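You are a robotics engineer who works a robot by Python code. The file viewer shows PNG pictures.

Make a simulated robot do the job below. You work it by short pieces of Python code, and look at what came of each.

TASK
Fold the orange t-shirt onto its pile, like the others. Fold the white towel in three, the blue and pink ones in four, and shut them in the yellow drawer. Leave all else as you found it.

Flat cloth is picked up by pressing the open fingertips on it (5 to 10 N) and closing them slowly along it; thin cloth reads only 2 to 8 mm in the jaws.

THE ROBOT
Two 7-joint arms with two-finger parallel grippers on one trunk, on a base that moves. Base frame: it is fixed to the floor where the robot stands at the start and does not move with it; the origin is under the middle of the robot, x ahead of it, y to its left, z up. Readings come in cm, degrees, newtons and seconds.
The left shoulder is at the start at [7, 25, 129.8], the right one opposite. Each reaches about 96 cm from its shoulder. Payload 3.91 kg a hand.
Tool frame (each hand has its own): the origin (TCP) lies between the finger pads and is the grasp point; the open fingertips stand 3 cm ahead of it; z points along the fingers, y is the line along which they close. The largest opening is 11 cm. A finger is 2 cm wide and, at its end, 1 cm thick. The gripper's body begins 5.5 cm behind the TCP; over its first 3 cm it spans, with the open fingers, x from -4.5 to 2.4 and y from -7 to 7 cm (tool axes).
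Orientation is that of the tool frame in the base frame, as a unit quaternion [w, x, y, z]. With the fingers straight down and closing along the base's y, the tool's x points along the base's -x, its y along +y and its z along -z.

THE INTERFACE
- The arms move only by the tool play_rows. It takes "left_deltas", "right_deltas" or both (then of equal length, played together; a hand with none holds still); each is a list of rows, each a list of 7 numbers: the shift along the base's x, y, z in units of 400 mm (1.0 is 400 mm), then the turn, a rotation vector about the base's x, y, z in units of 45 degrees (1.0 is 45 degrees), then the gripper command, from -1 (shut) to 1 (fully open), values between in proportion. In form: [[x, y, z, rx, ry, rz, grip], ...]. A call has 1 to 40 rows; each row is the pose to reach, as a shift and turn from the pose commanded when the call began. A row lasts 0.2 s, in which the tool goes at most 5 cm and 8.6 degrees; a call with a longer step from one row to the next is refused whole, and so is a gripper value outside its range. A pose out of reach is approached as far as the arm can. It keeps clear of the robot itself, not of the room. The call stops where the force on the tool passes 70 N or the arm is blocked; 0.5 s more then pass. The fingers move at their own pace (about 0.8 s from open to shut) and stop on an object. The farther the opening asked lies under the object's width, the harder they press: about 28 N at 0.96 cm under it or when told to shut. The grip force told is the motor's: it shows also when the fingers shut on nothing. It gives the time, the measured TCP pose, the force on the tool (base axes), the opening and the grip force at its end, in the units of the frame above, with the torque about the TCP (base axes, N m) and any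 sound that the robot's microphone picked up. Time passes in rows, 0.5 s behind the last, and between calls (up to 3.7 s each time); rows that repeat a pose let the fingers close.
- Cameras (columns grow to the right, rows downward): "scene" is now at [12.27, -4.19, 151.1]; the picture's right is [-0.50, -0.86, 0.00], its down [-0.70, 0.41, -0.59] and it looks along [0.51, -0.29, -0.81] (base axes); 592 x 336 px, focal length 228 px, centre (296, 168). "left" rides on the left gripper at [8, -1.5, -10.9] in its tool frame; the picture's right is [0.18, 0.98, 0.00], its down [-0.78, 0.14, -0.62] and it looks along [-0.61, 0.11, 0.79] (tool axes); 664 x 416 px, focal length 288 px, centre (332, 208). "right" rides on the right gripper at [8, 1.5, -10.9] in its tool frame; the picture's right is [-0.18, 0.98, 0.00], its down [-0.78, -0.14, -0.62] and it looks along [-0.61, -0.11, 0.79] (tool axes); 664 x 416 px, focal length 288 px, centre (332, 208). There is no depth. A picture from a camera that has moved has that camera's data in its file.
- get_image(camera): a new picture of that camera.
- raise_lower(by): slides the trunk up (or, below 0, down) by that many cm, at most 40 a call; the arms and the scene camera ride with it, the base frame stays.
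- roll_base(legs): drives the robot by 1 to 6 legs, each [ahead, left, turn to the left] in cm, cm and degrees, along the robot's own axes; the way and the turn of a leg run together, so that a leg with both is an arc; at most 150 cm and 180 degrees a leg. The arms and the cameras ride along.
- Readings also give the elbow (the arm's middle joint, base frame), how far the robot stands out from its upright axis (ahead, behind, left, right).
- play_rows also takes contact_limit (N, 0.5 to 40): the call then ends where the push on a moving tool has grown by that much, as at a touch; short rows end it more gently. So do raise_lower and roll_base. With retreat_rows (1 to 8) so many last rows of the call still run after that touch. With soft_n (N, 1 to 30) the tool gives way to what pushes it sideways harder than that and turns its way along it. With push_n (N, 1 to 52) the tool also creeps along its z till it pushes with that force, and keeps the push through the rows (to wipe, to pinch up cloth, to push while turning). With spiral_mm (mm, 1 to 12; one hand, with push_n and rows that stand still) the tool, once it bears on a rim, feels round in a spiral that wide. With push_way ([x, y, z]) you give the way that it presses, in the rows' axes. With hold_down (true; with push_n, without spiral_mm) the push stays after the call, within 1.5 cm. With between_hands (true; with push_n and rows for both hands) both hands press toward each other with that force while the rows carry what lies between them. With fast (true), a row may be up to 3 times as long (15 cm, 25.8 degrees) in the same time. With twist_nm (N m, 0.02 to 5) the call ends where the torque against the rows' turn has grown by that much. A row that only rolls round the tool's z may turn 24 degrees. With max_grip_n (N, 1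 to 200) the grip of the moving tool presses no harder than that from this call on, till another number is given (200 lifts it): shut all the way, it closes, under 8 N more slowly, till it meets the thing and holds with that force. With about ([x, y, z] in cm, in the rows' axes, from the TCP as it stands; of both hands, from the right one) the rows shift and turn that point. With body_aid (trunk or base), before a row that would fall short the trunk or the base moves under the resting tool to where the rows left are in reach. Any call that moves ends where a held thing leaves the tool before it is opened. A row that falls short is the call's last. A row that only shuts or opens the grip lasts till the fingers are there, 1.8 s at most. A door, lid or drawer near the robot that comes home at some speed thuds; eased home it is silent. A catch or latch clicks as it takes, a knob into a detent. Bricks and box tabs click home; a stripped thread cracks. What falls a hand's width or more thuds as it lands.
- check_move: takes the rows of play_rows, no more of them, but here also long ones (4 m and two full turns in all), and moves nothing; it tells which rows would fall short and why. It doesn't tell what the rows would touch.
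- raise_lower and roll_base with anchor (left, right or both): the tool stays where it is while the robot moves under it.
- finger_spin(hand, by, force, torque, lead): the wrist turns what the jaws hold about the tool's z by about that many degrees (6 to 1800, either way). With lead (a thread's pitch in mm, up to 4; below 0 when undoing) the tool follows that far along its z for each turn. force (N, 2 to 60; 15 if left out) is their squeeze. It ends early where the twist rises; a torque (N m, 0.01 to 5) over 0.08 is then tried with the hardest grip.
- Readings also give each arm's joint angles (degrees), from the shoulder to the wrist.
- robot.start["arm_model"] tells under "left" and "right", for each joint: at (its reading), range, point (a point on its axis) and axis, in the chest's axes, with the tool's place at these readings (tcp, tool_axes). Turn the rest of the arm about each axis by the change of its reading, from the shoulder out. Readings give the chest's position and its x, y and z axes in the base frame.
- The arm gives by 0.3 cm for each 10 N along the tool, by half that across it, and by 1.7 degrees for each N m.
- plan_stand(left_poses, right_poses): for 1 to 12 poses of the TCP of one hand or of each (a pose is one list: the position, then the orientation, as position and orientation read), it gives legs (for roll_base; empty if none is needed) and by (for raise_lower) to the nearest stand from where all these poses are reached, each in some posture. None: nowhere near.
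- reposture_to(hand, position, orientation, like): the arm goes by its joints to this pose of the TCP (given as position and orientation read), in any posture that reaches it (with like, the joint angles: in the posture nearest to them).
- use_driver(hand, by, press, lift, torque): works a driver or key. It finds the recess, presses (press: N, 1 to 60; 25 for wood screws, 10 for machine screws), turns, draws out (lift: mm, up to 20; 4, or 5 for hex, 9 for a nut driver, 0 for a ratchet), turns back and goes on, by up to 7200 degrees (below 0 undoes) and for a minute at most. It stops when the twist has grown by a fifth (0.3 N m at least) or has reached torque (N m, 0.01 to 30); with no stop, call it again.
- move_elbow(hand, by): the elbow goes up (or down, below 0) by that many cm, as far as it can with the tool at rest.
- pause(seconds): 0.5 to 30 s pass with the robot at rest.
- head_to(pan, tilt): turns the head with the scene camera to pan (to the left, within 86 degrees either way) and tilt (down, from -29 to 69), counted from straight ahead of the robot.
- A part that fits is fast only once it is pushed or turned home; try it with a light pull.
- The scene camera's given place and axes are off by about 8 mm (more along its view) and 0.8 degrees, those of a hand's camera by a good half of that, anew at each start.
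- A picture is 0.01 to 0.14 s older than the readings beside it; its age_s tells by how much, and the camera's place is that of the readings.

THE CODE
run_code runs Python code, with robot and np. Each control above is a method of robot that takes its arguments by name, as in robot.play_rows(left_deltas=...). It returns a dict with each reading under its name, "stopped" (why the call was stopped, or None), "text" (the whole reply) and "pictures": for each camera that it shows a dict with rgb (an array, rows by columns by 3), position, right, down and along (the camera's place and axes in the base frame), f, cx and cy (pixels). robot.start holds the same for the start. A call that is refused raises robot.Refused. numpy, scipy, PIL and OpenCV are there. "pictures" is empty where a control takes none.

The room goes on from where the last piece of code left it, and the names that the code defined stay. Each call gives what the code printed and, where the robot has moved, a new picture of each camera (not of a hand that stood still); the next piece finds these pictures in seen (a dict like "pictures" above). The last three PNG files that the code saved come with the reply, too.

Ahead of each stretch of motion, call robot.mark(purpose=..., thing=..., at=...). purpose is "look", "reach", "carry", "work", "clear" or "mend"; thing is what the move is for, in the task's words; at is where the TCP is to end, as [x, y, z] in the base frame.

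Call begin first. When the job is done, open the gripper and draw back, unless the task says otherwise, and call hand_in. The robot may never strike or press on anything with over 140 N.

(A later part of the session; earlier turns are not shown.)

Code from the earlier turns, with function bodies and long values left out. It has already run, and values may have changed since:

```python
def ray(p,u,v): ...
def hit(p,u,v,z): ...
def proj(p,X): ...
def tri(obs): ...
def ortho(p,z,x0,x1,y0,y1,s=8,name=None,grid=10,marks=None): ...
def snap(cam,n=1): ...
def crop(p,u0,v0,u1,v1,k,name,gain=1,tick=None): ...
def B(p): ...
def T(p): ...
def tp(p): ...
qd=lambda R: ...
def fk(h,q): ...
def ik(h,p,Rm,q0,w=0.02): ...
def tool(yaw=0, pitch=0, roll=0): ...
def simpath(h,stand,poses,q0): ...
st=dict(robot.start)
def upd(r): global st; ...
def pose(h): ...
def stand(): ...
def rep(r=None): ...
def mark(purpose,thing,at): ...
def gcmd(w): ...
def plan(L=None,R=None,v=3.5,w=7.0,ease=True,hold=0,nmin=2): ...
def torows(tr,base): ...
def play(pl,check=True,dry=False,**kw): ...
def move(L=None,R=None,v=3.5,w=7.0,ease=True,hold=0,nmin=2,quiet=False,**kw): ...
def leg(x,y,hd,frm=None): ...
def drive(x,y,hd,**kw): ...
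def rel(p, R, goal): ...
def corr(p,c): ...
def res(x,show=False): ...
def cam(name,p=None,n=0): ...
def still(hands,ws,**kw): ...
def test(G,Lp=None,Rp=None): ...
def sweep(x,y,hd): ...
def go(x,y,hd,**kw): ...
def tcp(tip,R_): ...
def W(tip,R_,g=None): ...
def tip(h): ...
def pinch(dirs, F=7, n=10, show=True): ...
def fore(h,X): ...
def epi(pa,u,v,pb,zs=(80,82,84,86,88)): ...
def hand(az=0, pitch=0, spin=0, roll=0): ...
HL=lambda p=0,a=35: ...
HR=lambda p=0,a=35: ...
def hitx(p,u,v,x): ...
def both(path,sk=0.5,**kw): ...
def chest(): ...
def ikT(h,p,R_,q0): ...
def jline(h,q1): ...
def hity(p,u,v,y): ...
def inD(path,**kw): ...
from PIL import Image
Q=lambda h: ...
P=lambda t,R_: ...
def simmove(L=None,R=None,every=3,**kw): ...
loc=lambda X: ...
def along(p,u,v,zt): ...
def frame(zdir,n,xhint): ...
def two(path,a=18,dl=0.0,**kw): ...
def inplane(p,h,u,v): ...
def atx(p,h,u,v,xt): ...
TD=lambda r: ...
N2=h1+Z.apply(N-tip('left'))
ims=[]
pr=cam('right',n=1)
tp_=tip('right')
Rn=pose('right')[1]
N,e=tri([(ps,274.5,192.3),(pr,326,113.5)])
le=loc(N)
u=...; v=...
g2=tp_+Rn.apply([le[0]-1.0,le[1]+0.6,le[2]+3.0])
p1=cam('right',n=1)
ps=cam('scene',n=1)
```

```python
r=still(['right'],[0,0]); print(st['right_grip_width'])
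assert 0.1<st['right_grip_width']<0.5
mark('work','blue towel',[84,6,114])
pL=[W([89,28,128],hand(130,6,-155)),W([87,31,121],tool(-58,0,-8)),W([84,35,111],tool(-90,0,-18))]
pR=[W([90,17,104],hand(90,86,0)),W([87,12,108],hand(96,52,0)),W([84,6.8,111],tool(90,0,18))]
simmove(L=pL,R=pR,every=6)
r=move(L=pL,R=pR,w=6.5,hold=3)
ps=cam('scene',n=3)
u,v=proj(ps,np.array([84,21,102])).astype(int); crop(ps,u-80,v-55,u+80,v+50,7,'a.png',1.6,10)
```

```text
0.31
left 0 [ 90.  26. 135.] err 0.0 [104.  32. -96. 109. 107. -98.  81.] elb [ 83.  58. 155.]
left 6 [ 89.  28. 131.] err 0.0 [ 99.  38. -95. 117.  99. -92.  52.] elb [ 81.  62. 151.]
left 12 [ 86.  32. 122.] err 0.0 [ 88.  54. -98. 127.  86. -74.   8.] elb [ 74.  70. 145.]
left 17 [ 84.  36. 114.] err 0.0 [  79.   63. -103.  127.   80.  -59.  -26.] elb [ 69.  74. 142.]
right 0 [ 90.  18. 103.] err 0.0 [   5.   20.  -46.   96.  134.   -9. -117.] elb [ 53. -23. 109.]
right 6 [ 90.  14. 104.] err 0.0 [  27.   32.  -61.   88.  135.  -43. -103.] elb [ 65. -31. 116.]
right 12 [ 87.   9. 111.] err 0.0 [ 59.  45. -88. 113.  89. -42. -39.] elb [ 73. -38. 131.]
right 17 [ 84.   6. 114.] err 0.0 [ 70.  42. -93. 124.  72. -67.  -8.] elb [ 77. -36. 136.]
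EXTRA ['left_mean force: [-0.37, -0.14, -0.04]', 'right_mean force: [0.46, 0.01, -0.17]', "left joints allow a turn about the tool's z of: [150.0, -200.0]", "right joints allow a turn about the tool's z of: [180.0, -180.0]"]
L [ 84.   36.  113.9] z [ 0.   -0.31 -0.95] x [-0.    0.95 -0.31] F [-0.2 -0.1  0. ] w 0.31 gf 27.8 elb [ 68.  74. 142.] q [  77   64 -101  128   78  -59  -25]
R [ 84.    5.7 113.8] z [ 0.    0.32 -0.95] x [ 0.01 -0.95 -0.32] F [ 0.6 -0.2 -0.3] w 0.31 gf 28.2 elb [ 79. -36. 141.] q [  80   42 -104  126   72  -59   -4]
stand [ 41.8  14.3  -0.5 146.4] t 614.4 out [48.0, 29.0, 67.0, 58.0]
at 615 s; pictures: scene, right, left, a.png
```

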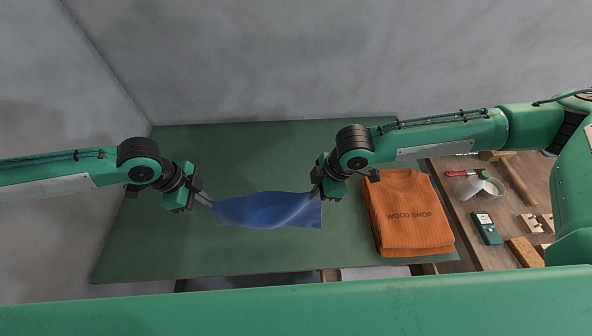

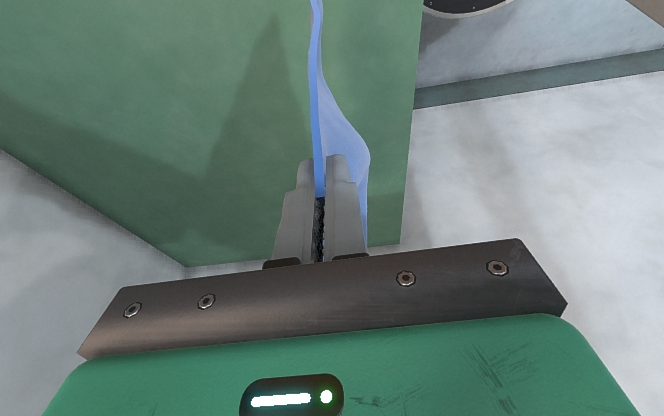

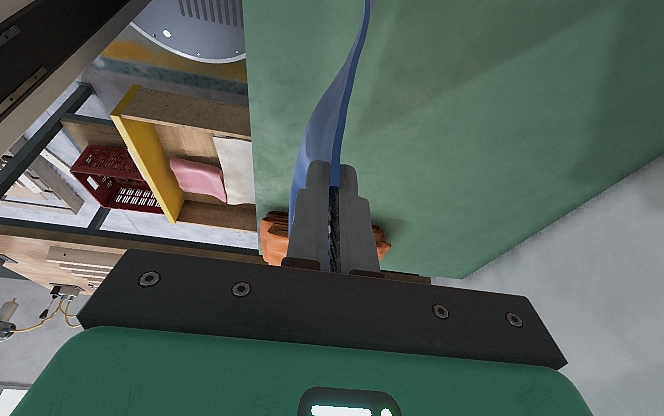

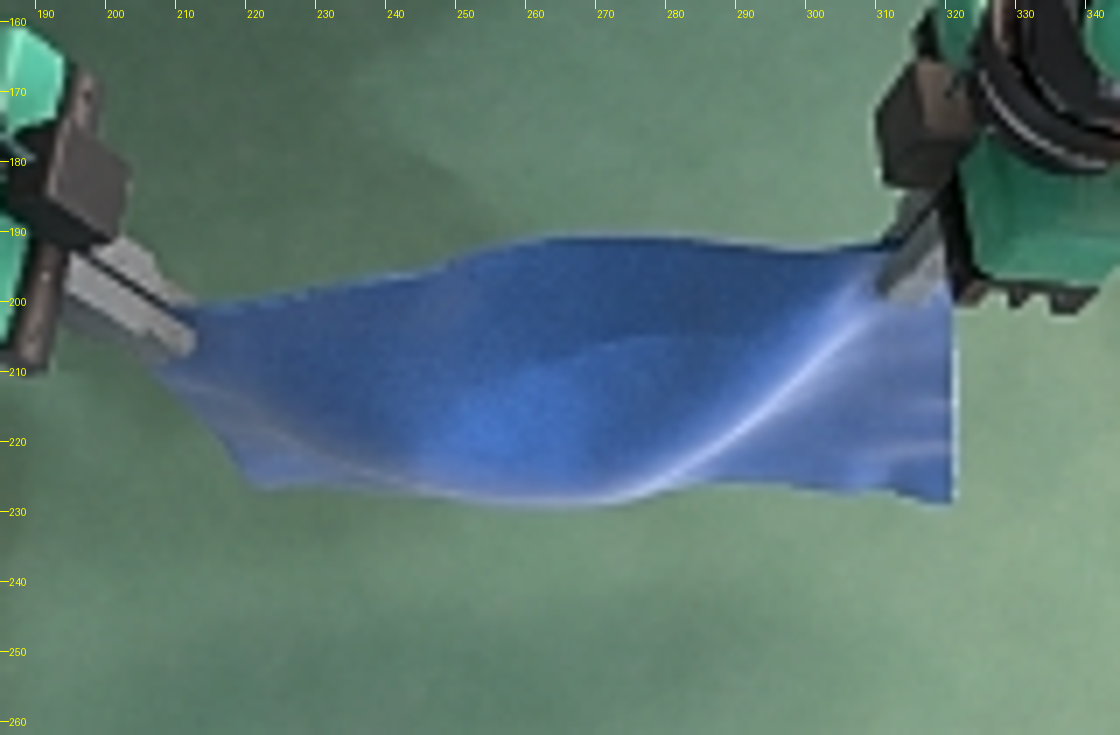

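```python
for z in (87,88.5,90): print(hit(ps,220.5,227,z).round(1),hit(ps,321,229,z).round(1))
r=move(L=[W([84,35.3,111],tool(-90,0,-18))],R=[W([84,5.3,111],tool(90,0,18))],v=1,nmin=4,hold=3)
ps=cam('scene',n=3)
u,v=proj(ps,np.array([84,21,102])).astype(int); crop(ps,u-80,v-55,u+80,v+50,7,'a.png',1.6,10)
```

```text
[86.2 38.8 87. ] [83.   2.8 87. ]
[85.6 38.4 88.5] [82.5  3.  88.5]
[85.  37.9 90. ] [82.   3.2 90. ]
EXTRA ['left_mean force: [-0.38, -0.13, -0.12]', 'right_mean force: [0.48, -0.31, -0.38]', "left joints allow a turn about the tool's z of: [140.0, -200.0]", "right joints allow a turn about the tool's z of: [180.0, -170.0]"]
L [ 84.1  36.3 113.9] z [-0.   -0.31 -0.95] x [ 0.    0.95 -0.31] F [-0.5 -0.1  0.1] w 0.31 gf 27.4 elb [ 68.  74. 142.] q [  77   64 -101  128   79  -59  -26]
R [ 84.    4.5 113.9] z [ 0.    0.31 -0.95] x [-0.   -0.95 -0.31] F [ 0.7 -0.3 -0.5] w 0.31 gf 28.5 elb [ 79. -37. 141.] q [  80   44 -105  126   73  -59   -5]
stand [ 41.8  14.3  -0.5 146.4] t 617.0 out [48.0, 29.0, 67.0, 59.0]
at 617 s; pictures: scene, right, a.png
```

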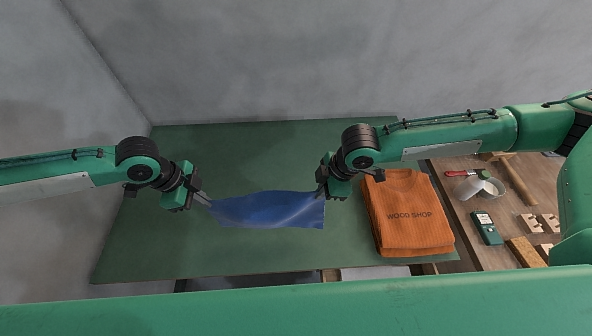

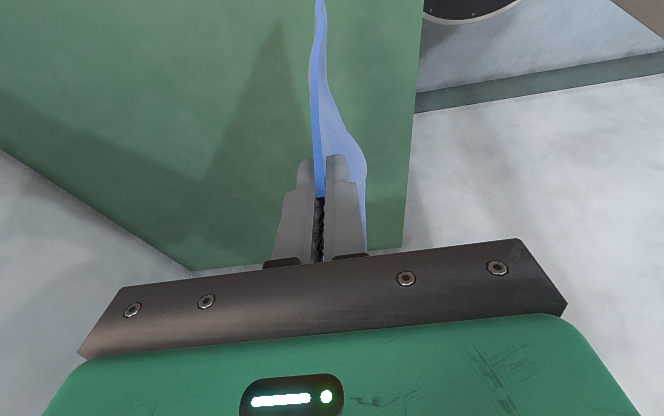

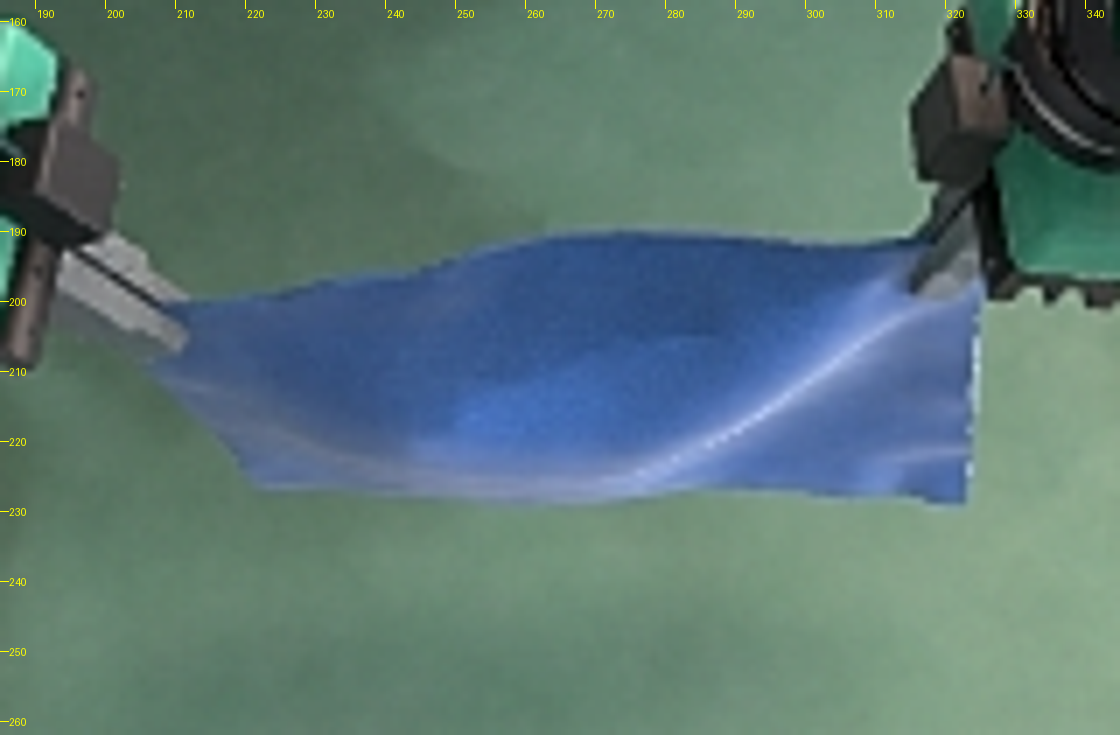

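```python
YL,YR=35.8,4.4
mark('work','blue towel',[97,20,94.3])
r=two([(84.5,106,0),(86,102.5,0),(89,100.4,0),(93,96,0),(97,91.4,3)],v=2.3,hold=2)
ps=cam('scene',n=3);pl=cam('left',n=1);pr=cam('right',n=1)
ortho(ps,80.2,74,105,-3,44,22,'a.png',grid=2)
```

```text
EXTRA ['left_mean force: [-0.38, -0.36, -0.02]', 'right_mean force: [0.53, -0.05, 0.21]', "left joints allow a turn about the tool's z of: [120.0, -220.0]", "right joints allow a turn about the tool's z of: [210.0, -140.0]"]
L [96.9 36.7 94.2] z [ 0.05 -0.31 -0.95] x [ 0.01  0.95 -0.31] F [-0.7 -0.4 -0.2] w 0.31 gf 28.3 elb [ 76.  66. 133.] q [  64   45 -105   90   81  -42  -45]
R [96.9  3.4 94.2] z [ 0.04  0.31 -0.95] x [ 0.01 -0.95 -0.31] F [ 0.3 -0.   0.2] w 0.31 gf 28.2 elb [ 81. -30. 132.] q [  66   32 -108   88   75  -43  -30]
stand [ 41.8  14.3  -0.5 146.3] t 620.2 out [61.0, 29.0, 60.0, 53.0]
at 621 s; pictures: scene, right, left, a.png
```

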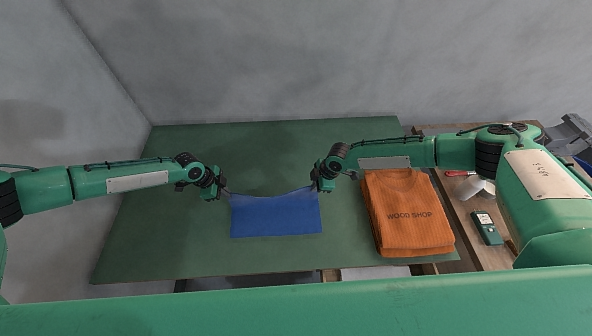

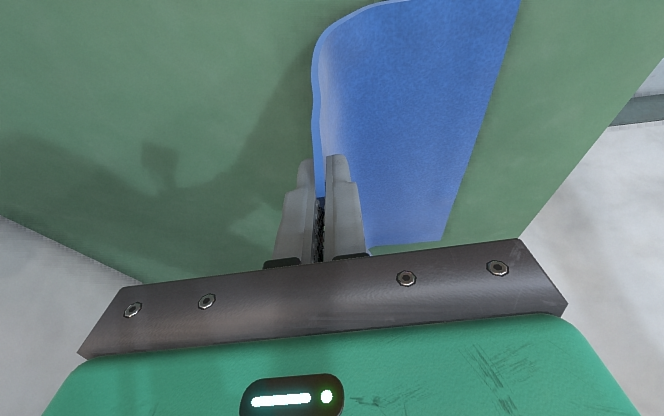

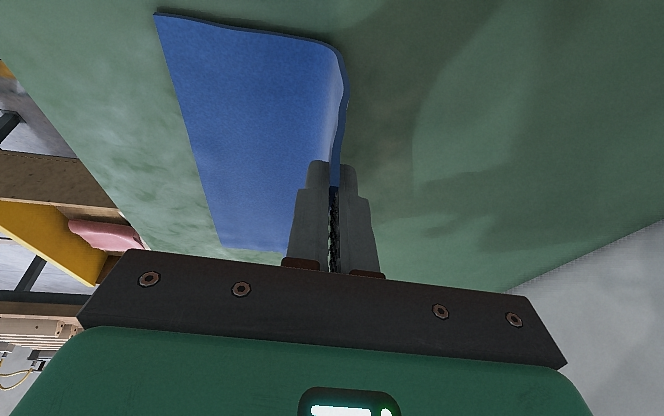

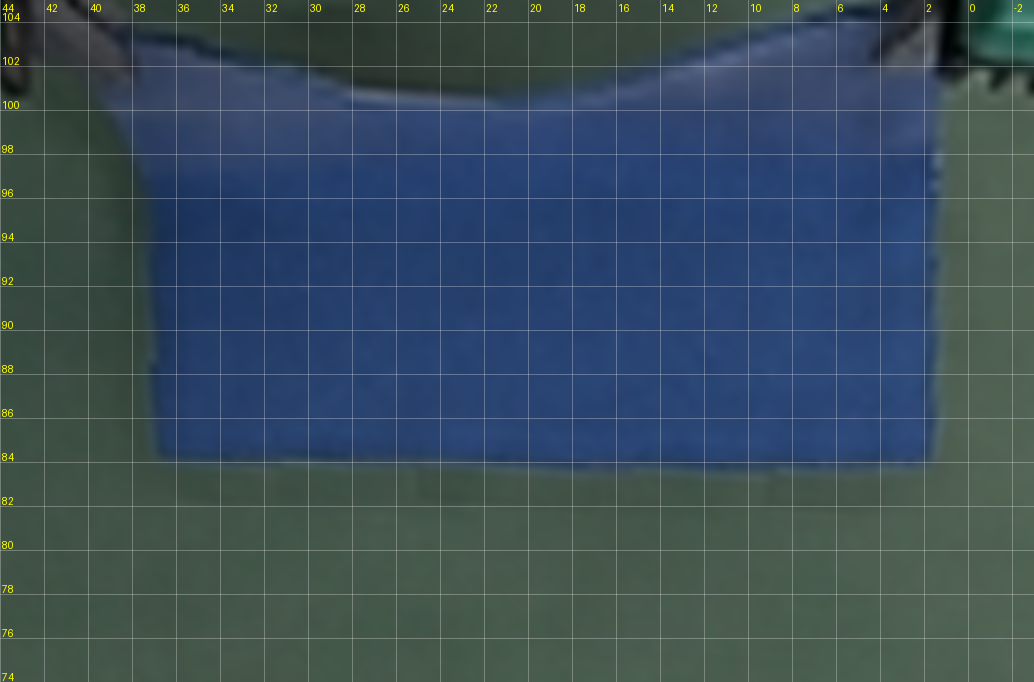

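```python
print('L corner',hit(pl,154,13,80.2).round(1),hit(pr,442,240,80.2).round(1),'R corner',hit(pl,221,247,80.2).round(1))
print(atx(pl,'left',334.5,187,1.0),atx(pr,'right',319.5,197,1.0))
YL,YR=35.7,3.3
mark('work','blue towel',[93,20,92])
r=two([(93.5,89.3,15)],v=1.8,hold=2)
ps=cam('scene',n=3);pl=cam('left',n=1);pr=cam('right',n=1)
ortho(ps,80.2,74,105,-3,44,22,'a.png',grid=2)
```

```text
L corner [84.9 37.1 80.2] [84.2 36.7 80.2] R corner [84.1  1.8 80.2]
[ 1.    0.02 -2.28] [ 1.   -0.01 -3.6 ]
EXTRA ['left_mean force: [-1.43, -1.18, 0.19]', 'right_mean force: [0.63, 0.66, 0.01]', "left joints allow a turn about the tool's z of: [200.0, -280.0]", "right joints allow a turn about the tool's z of: [260.0, -210.0]"]
L [92.7 36.6 92.1] z [ 0.25 -0.31 -0.92] x [ 0.08  0.95 -0.3 ] F [-1.1 -1.7  0.2] w 0.31 gf 27.7 elb [ 72.  68. 131.] q [  57   50 -105   99   50  -33  -24]
R [92.8  2.4 92.1] z [ 0.25  0.31 -0.92] x [ 0.08 -0.95 -0.3 ] F [ 0.3  0.9 -0.2] w 0.31 gf 28.1 elb [ 77. -33. 129.] q [  60   37 -108   98   43  -39  -10]
stand [ 41.8  14.3  -0.5 146.3] t 622.0 out [55.0, 29.0, 62.0, 56.0]
at 622 s; pictures: scene, right, left, a.png
```

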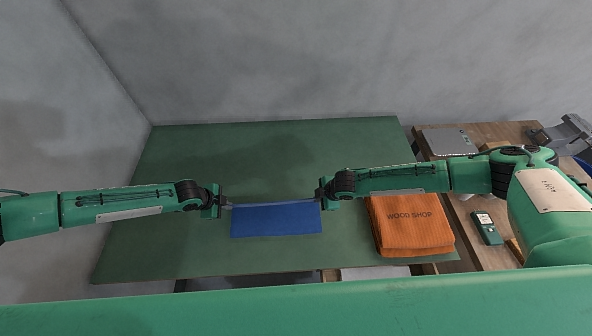

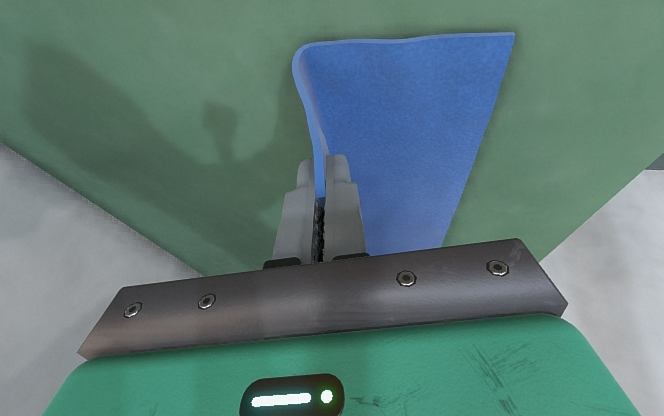

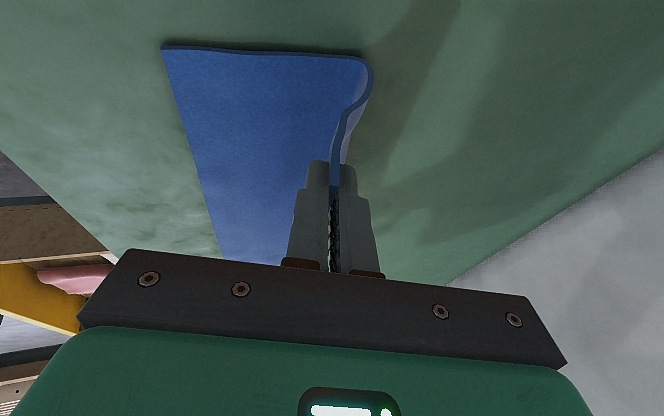

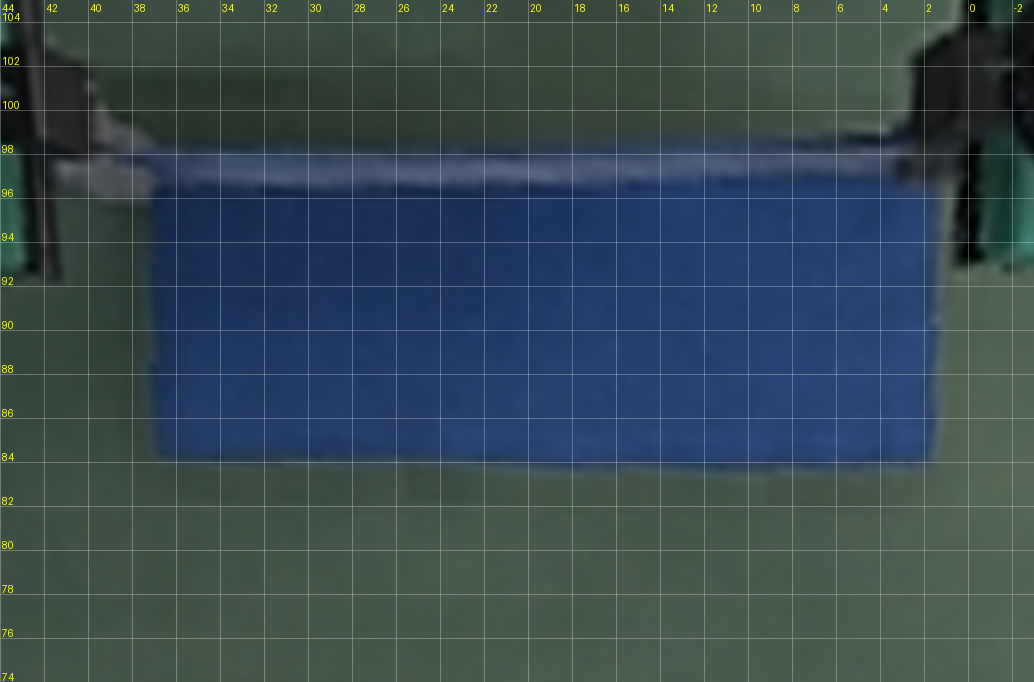

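```python
YL,YR=35.45,3.35
mark('work','blue towel',[86,19.5,84.5])
r=two([(90.2,85.7,30),(87.8,82.2,40)],dl=-0.55,v=2.0,quiet=True)
pl=cam('left',n=1);pr=cam('right',n=1); Image.fromarray(np.hstack([pl['rgb'][:280,170:500],pr['rgb'][:280,150:480]]).clip(0,255).astype(np.uint8)).resize((1320,560)).save('c.png')
mark('clear','blue towel',[91,19.5,95])
RL=tool(-90,40,-18);RR=tool(90,40,18); tl=tip('left');tr=tip('right');dl_=RL.apply([0,0,1]);dr_=RR.apply([0,0,1])
r=move(L=[W(tl+[0,0,0.3],RL,2.3),W(tl-4.0*dl_+[-0.8,0,-0.6],RL,2.3),W([82,38,91],tool(-90,30,-14),3),W([80,39,98],tool(-90,20,-10),4)],
       R=[W(tr+[0,0,0.3],RR,2.3),W(tr-4.4*dr_+[-0.8,0,-0.6],RR,2.3),W([85,6,90],tool(120,22,10),4),W([90.5,19.3,92],tool(179,0,0),6.5)],v=2.5)
ps=cam('scene',n=3);pl=cam('left',n=1);pr=cam('right',n=2)
ortho(ps,80.6,78,103,-3,44,22,'a.png',grid=2)
ortho(pr,80.6,78,103,-3,44,22,'b.png',grid=2)
```

```text
EXTRA ["left joints allow a turn about the tool's z of: [190.0, -270.0]", "right joints allow a turn about the tool's z of: [310.0, -80.0]"]
L [ 79.   39.6 100.7] z [ 0.33 -0.16 -0.93] x [ 0.06  0.99 -0.15] F [-1.5 -0.7  0.1] w 3.88 gf 0.0 elb [ 60.  75. 132.] q [ 37  66 -87 130  24 -57 -11]
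R [90.6 19.4 94.9] z [-0. -0. -1.] x [ 1.   -0.02 -0.  ] F [ 0.4 -0.1  0.2] w 6.49 gf 0.1 elb [ 87. -12. 133.] q [  72    5 -118   83   74  -60  -92]
stand [ 41.8  14.3  -0.5 146.4] t 628.8 out [60.0, 29.0, 68.0, 34.0]
at 629 s; pictures: scene, right, left, c.png, a.png, b.png
```

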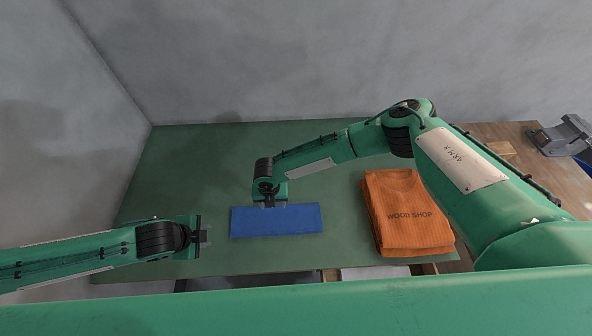

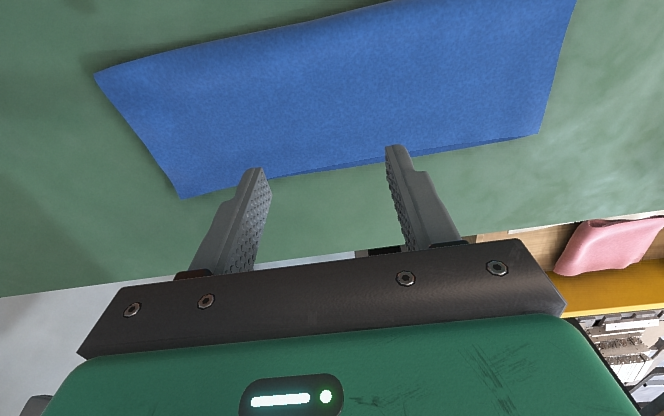

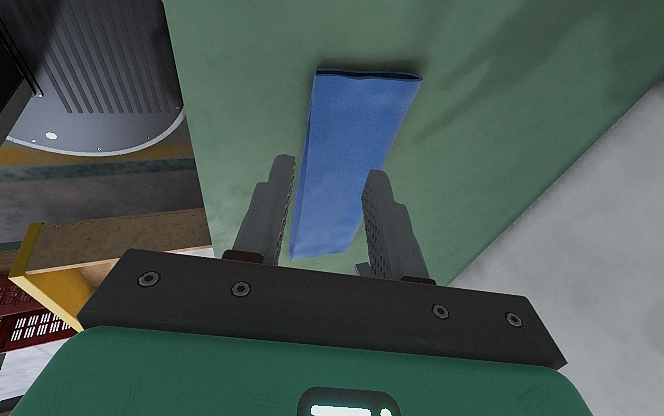

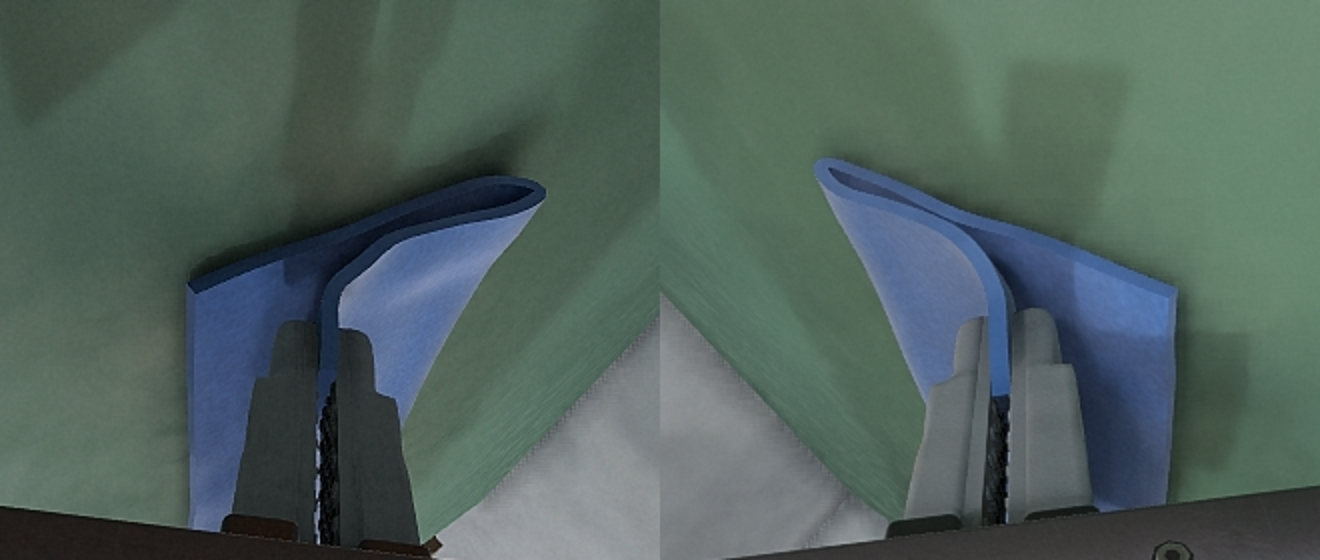

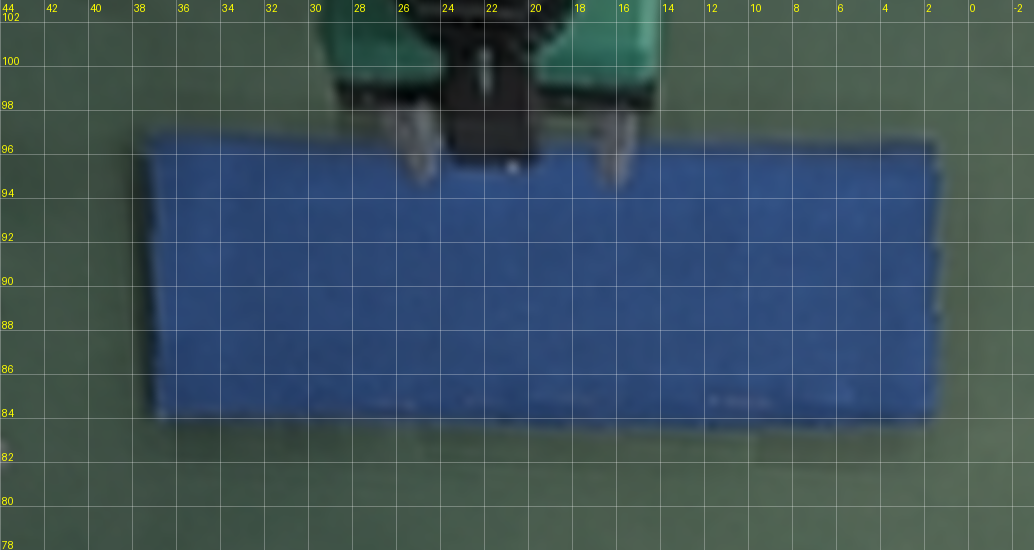

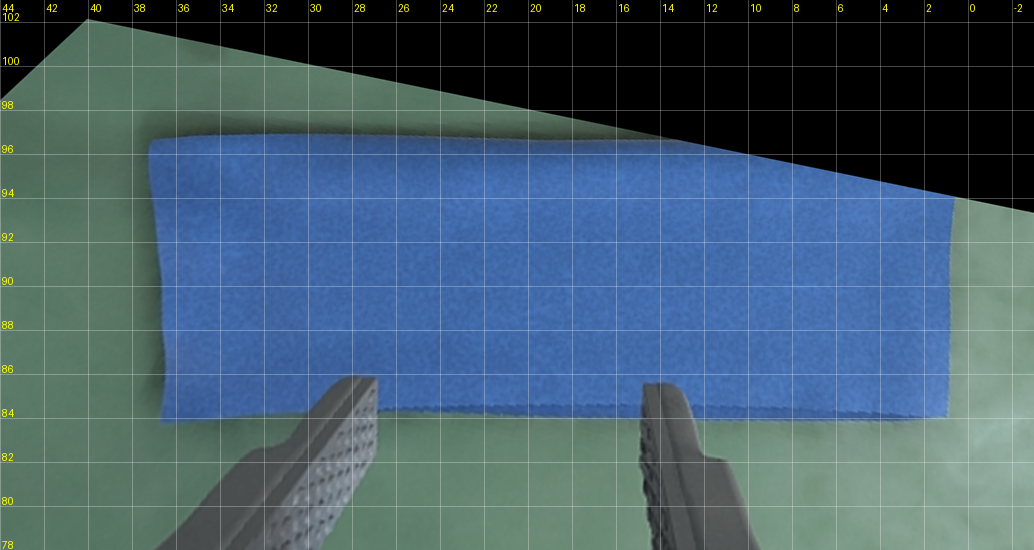

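```python
mark('reach','pink towel',[53,-25,76])
r=move(R=[W([68,0,92],TD(0),6),W([56,-21,85],TD(0),6),W([53,-25,75],TD(0),6)],v=4)
pr=cam('right',n=2)
ortho(pr,68.8,40,66,-42,-10,28,'a.png',grid=2)
```

```text
EXTRA ["right joints allow a turn about the tool's z of: [360.0, -120.0]"]
L [ 79.   39.4 100.8] z [ 0.33 -0.16 -0.93] x [ 0.06  0.99 -0.15] F [-1.4 -0.5  0.5] w 3.88 gf 0.0 elb [ 61.  75. 132.] q [ 37  66 -87 130  24 -57 -11]
R [ 52.9 -25.   78.1] z [ 0.    0.01 -1.  ] x [1. 0. 0.] F [ 0.  -0.2  0.2] w 6.22 gf 0.1 elb [ 58. -45. 128.] q [  29   62 -122  102    0  -36  -76]
stand [ 41.8  14.3  -0.5 146.3] t 633.1 out [41.0, 29.0, 68.0, 68.0]
at 633 s; pictures: scene, right, a.png
```

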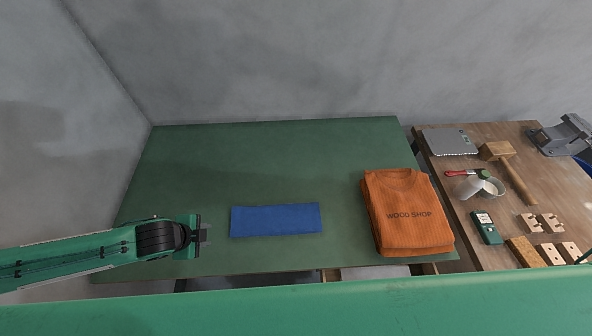

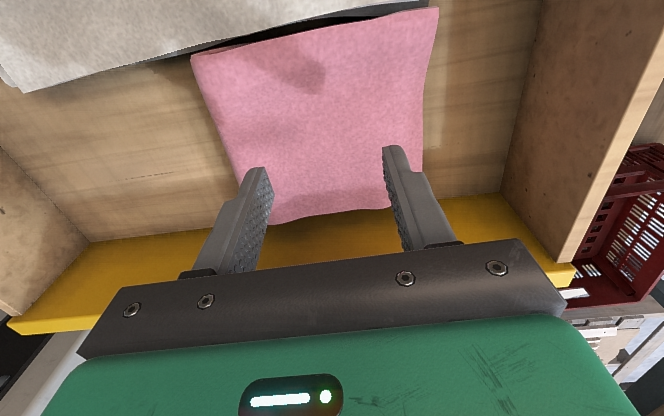

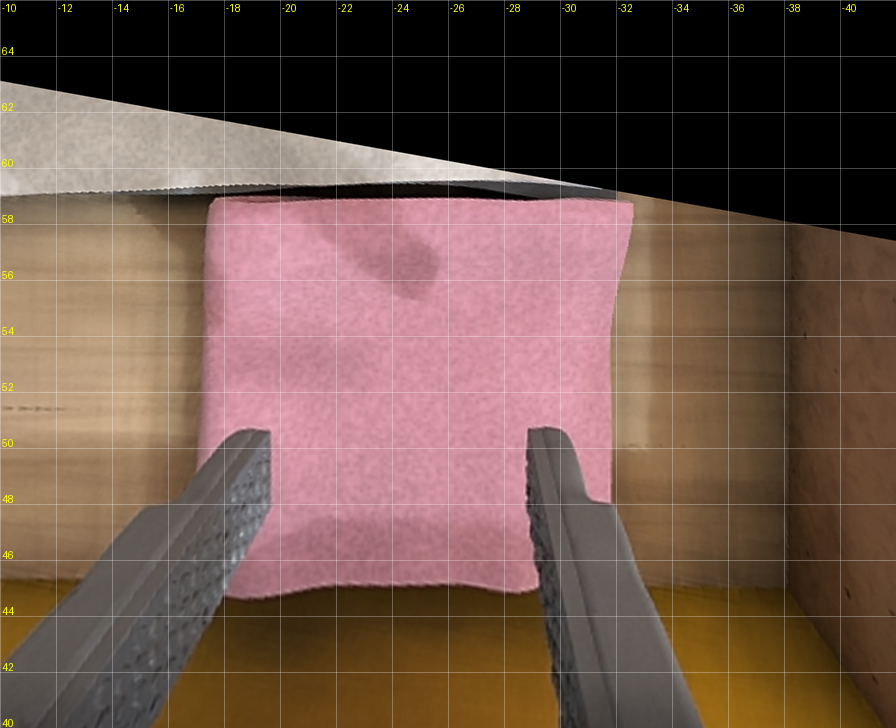

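```python
mark('work','pink towel',[51.8,-30.5,71.5])
r=move(R=[W([52,-25.5,69.3],TD(0),6)],v=2.5,quiet=True)
r=still(['right'],[None]*4,push_n=3.5); print(tip('right').round(2),st['right_contact_force'])
t=tip('right')
r=move(R=[W(t+[-0.15,-5.0,0],TD(0))],v=1.0,push_n=3.5)
mark('reach','blue towel',[90.4,19.2,92])
t=tip('right')
r=move(R=[W(t+[0.5,0.5,6],TD(0))],v=3,ease=False,quiet=True)
pr=cam('right',n=1)
ortho(pr,68.8,40,66,-42,-10,28,'a.png',grid=2)
r=move(R=[W([57,-20,87],TD(0)),W([70,-1,93],TD(0),7),W([90.4,19.3,88],tool(179.3),7.4)],v=4)
pr=cam('right',n=1)
ortho(pr,80.6,78,103,-3,44,22,'b.png',grid=2)
```

```text
[ 52.01 -25.52  69.03] [0.7, -0.5, 1.7]
EXTRA ["right joints allow a turn about the tool's z of: [360.0, -130.0]"]
L [ 79.   39.4 100.8] z [ 0.33 -0.16 -0.93] x [ 0.06  0.99 -0.15] F [-1.4 -0.5  0.4] w 3.88 gf 0.1 elb [ 61.  75. 132.] q [ 37  66 -87 130  24 -57 -11]
R [ 51.9 -30.5  71.9] z [-0.    0.01 -1.  ] x [ 1.  0. -0.] F [-0.1  1.   2.4] w 5.92 gf 0.2 elb [ 57. -44. 125.] q [  23   58 -119   86   -5  -25  -71]
stand [ 41.8  14.3  -0.5 146.3] t 637.6 out [41.0, 29.0, 68.0, 66.0]
EXTRA ["right joints allow a turn about the tool's z of: [290.0, -80.0]"]
L [ 79.   39.6 100.7] z [ 0.33 -0.16 -0.93] x [ 0.06  0.99 -0.15] F [-1.5 -0.6  0.4] w 3.88 gf 0.1 elb [ 60.  75. 132.] q [ 37  66 -87 130  24 -57 -11]
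R [90.4 19.4 90.9] z [ 0.01 -0.01 -1.  ] x [ 1.   -0.02  0.01] F [0.3 0.3 0. ] w 7.51 gf 0.1 elb [ 81. -14. 123.] q [  55    8  -99   78   56  -71 -100]
stand [ 41.8  14.3  -0.5 146.4] t 644.3 out [59.0, 29.0, 68.0, 36.0]
at 644 s; pictures: scene, right, a.png, b.png
```

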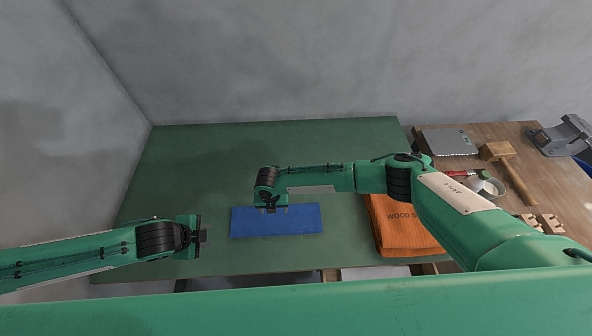

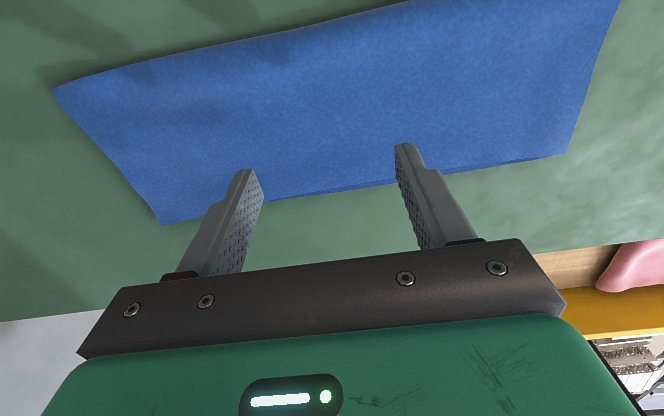

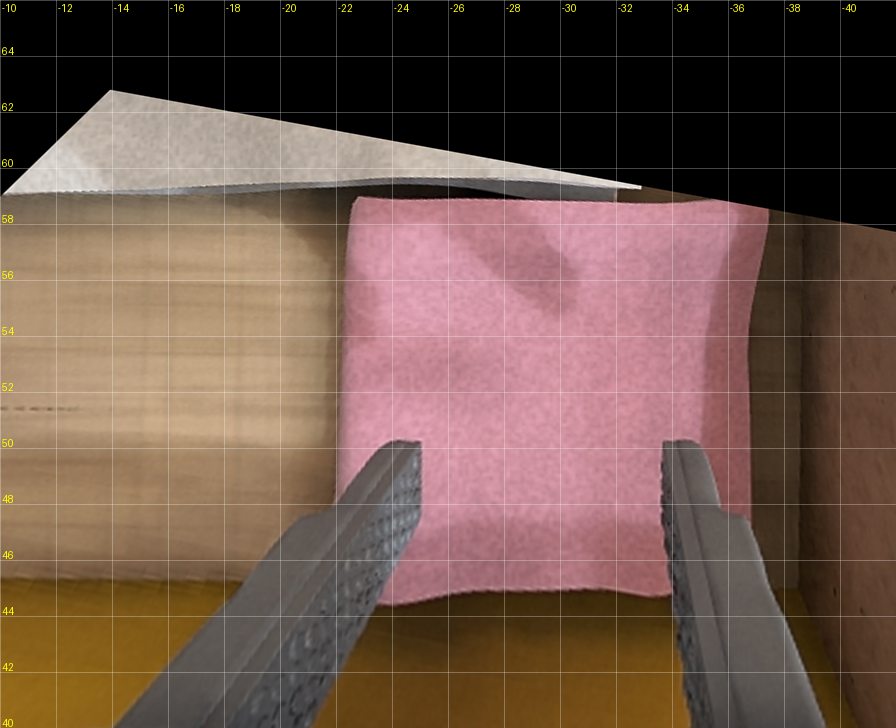

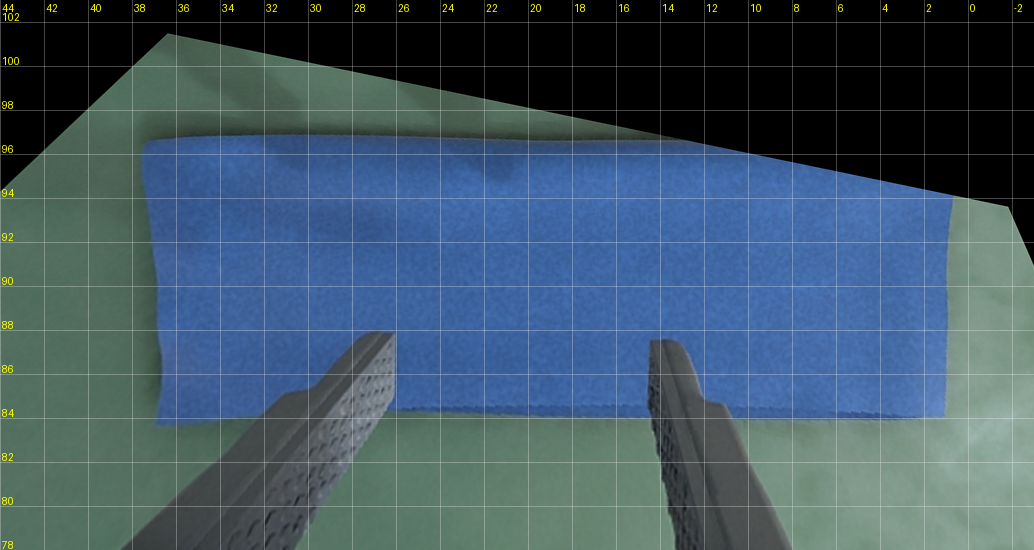

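```python
mark('reach','blue towel',[90.5,19.25,83.4])
r=move(R=[W([90.5,19.25,80.5],tool(179.5),7.4)],v=3,quiet=True)
r=still(['right'],[None]*5,push_n=9); print(tip('right').round(2),st['right_contact_force'])
r=pinch({'right':None},F=9,n=12)
ps=cam('scene',n=2);pl=cam('left',n=1);pr=cam('right',n=1)
u,v=proj(ps,np.array([90.5,19,82])).astype(int); crop(ps,u-50,v-40,u+50,v+30,10,'a.png',1.5,10)
u,v=proj(pl,np.array([90.5,19,82])).astype(int); crop(pl,u-110,max(0,v-130),u+110,v+90,4.5,'b.png',1.4,10)
```

```text
[90.48 19.21 80.5 ] [0.0, -1.1, 8.1]
EXTRA ['left_mean force: [-1.72, -0.28, 0.35]', 'right_mean force: [0.53, -0.21, 9.39]', "right joints allow a turn about the tool's z of: [280.0, -70.0]"]
L [ 79.   39.6 100.8] z [ 0.33 -0.16 -0.93] x [ 0.06  0.99 -0.15] F [-1.6 -0.6  0.6] w 3.88 gf 0.1 elb [ 60.  75. 132.] q [ 37  66 -87 130  24 -57 -11]
R [90.6 19.3 83.6] z [-0.  0. -1.] x [ 1. -0. -0.] F [1.4 0.3 7.9] w 0.99 gf 27.1 elb [ 79. -12. 120.] q [  49    4 -100   65   55  -64 -107]
stand [ 41.8  14.3  -0.5 146.4] t 652.7 out [60.0, 29.0, 68.0, 34.0]
at 653 s; pictures: scene, right, a.png, b.png
```

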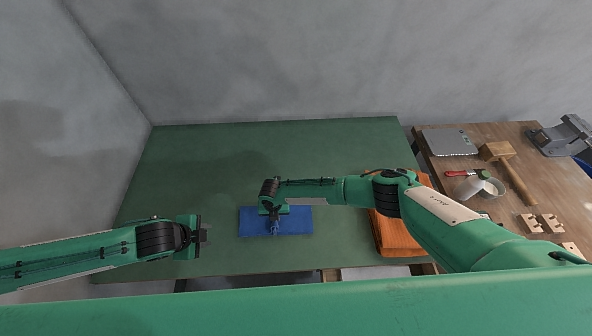

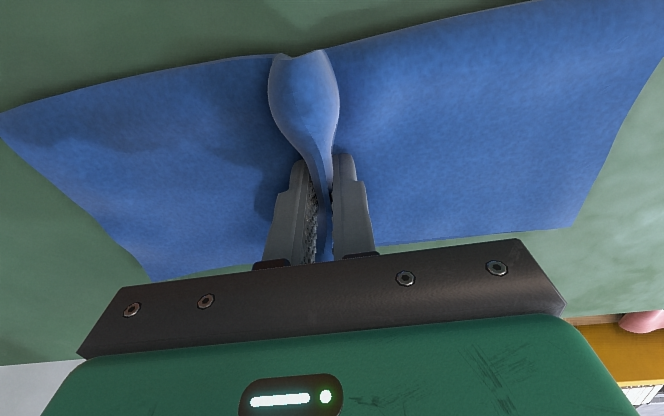

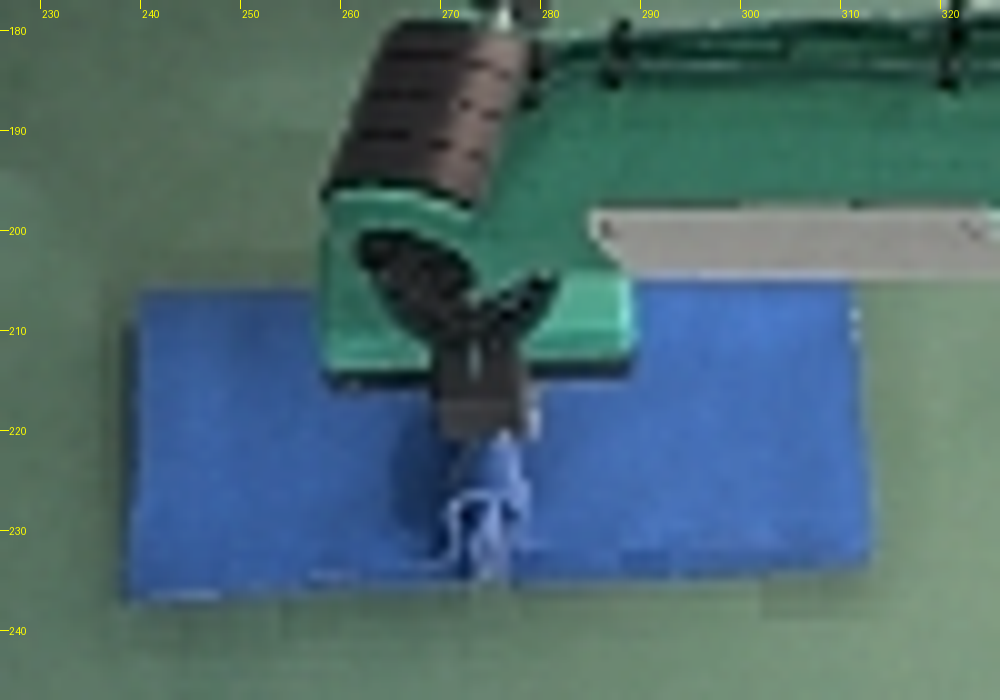

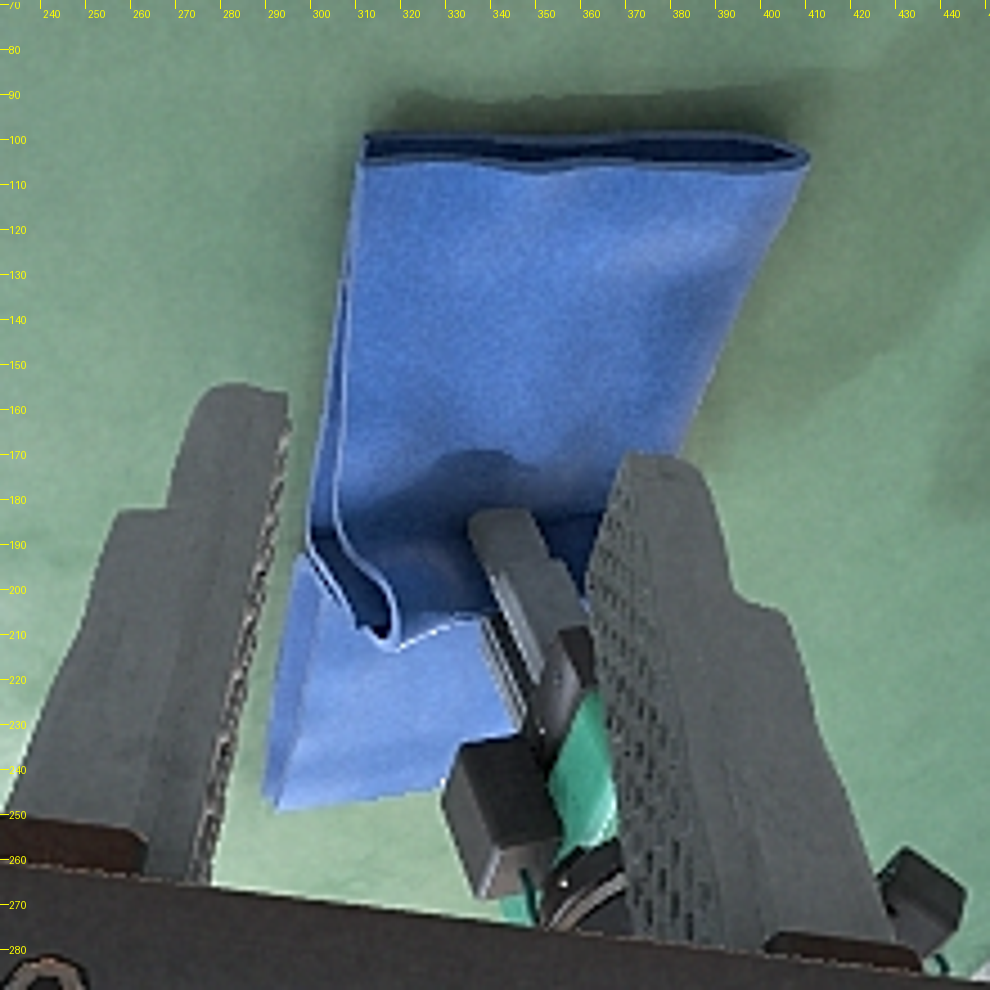

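```python
mark('carry','blue towel',[52.3,-4,91])
r=move(R=[W([90.4,19.2,87],tool(179.6)),W([88,18,97.5],tool(180)),W([72,8,99],TD(0)),W([60,0,95],TD(0)),W([52.5,-4.5,88],TD(0))],v=3.0,hold=3)
pr=cam('right',n=2)
ortho(pr,67.2,38,72,-26,12,22,'a.png',grid=2)
for z in (72.5,73.5): print(z)
for pt in (0,8,-8):
    TP=lambda r_: tool(180,pt*r_/42,r_)
    pp=[W([52.2,-2,84],TP(0)),W([52.2,-3,81.9],TP(4)),W([52.2,-6,80.7],TP(12)),W([52.2,-11.5,76],TP(27)),W([52.2,-17.5,70.5],TP(40))]
    print('pitch',pt); simmove(R=pp,v=1.8,w=5,every=4); move(R=pp,v=1.8,w=5,dry=True)
```

```text
EXTRA ['left_mean force: [-1.52, -0.2, 0.36]', 'right_mean force: [0.11, 0.15, -0.63]', "right joints allow a turn about the tool's z of: [350.0, -120.0]"]
L [ 79.   39.5 100.7] z [ 0.33 -0.16 -0.93] x [ 0.06  0.99 -0.15] F [-1.7 -0.7  0.3] w 3.88 gf 0.0 elb [ 61.  75. 132.] q [ 37  66 -87 130  24 -57 -11]
R [52.4 -4.6 90.7] z [-0.01 -0.   -1.  ] x [ 1.   -0.01 -0.01] F [ 0.2  0.1 -0.5] w 0.99 gf 27.7 elb [ 65. -38. 121.] q [  34   44 -124  128    9  -75  -68]
stand [ 41.8  14.3  -0.5 146.2] t 658.7 out [41.0, 29.0, 68.0, 60.0]
72.5
73.5
pitch 0
right 0 [52. -4. 90.] err 0.0 [  35.   43. -123.  127.   11.  -75.  -69.] elb [ 64. -37. 121.]
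right 4 [52. -3. 85.] err 0.0 [  32.   41. -123.  118.    7.  -65.  -69.] elb [ 64. -36. 120.]
right 8 [52. -9. 82.] err 0.0 [  31.   53. -123.  112.   -5.  -35.  -67.] elb [ 60. -42. 124.]
right 12 [ 52. -14.  77.] err 0.0 [  17.   59. -107.   96.  -20.   -7.  -62.] elb [ 54. -44. 125.]
right 16 [ 52. -19.  73.] err 0.0 [  1.  57. -86.  79. -18.  18. -72.] elb [ 49. -43. 123.]
right 17 [ 52. -19.  73.] err 0.0 [  1.  56. -85.  77. -18.  20. -73.] elb [ 48. -43. 122.]
CHECK 18 rows: every row is in reach
pitch 8
right 0 [52. -4. 90.] err 0.0 [  35.   43. -123.  127.   11.  -75.  -69.] elb [ 64. -37. 121.]
right 4 [52. -3. 85.] err 0.0 [  32.   41. -123.  118.    6.  -65.  -68.] elb [ 64. -36. 119.]
right 8 [52. -9. 82.] err 0.0 [  29.   54. -123.  112.  -12.  -37.  -64.] elb [ 59. -42. 124.]
right 12 [ 52. -14.  77.] err 0.0 [  8.  60. -98.  97. -40.  -9. -50.] elb [ 51. -44. 125.]
right 16 [ 52. -19.  73.] err 0.0 [-18.  54. -59.  79. -36.  21. -69.] elb [ 41. -42. 122.]
right 17 [ 52. -19.  73.] err 0.0 [-18.  53. -58.  77. -36.  23. -71.] elb [ 41. -41. 122.]
CHECK 18 rows: every row is in reach
pitch -8
right 0 [52. -4. 90.] err 0.0 [  35.   43. -123.  127.   11.  -75.  -69.] elb [ 64. -37. 121.]
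right 4 [52. -3. 85.] err 0.0 [  33.   41. -123.  118.    9.  -64.  -69.] elb [ 64. -36. 120.]
right 8 [52. -9. 82.] err 0.0 [  33.   53. -125.  111.    2.  -33.  -71.] elb [ 61. -42. 125.]
right 12 [ 52. -14.  77.] err 0.0 [  27.   57. -118.   96.   -3.   -5.  -70.] elb [ 58. -43. 125.]
right 16 [ 53. -19.  73.] err 0.0 [  19.   55. -110.   78.   -2.   19.  -74.] elb [ 55. -42. 123.]
right 17 [ 53. -19.  73.] err 0.0 [  18.   55. -109.   76.   -2.   21.  -74.] elb [ 55. -42. 123.]
CHECK 18 rows: every row is in reach
at 659 s; pictures: scene, right, a.png
```

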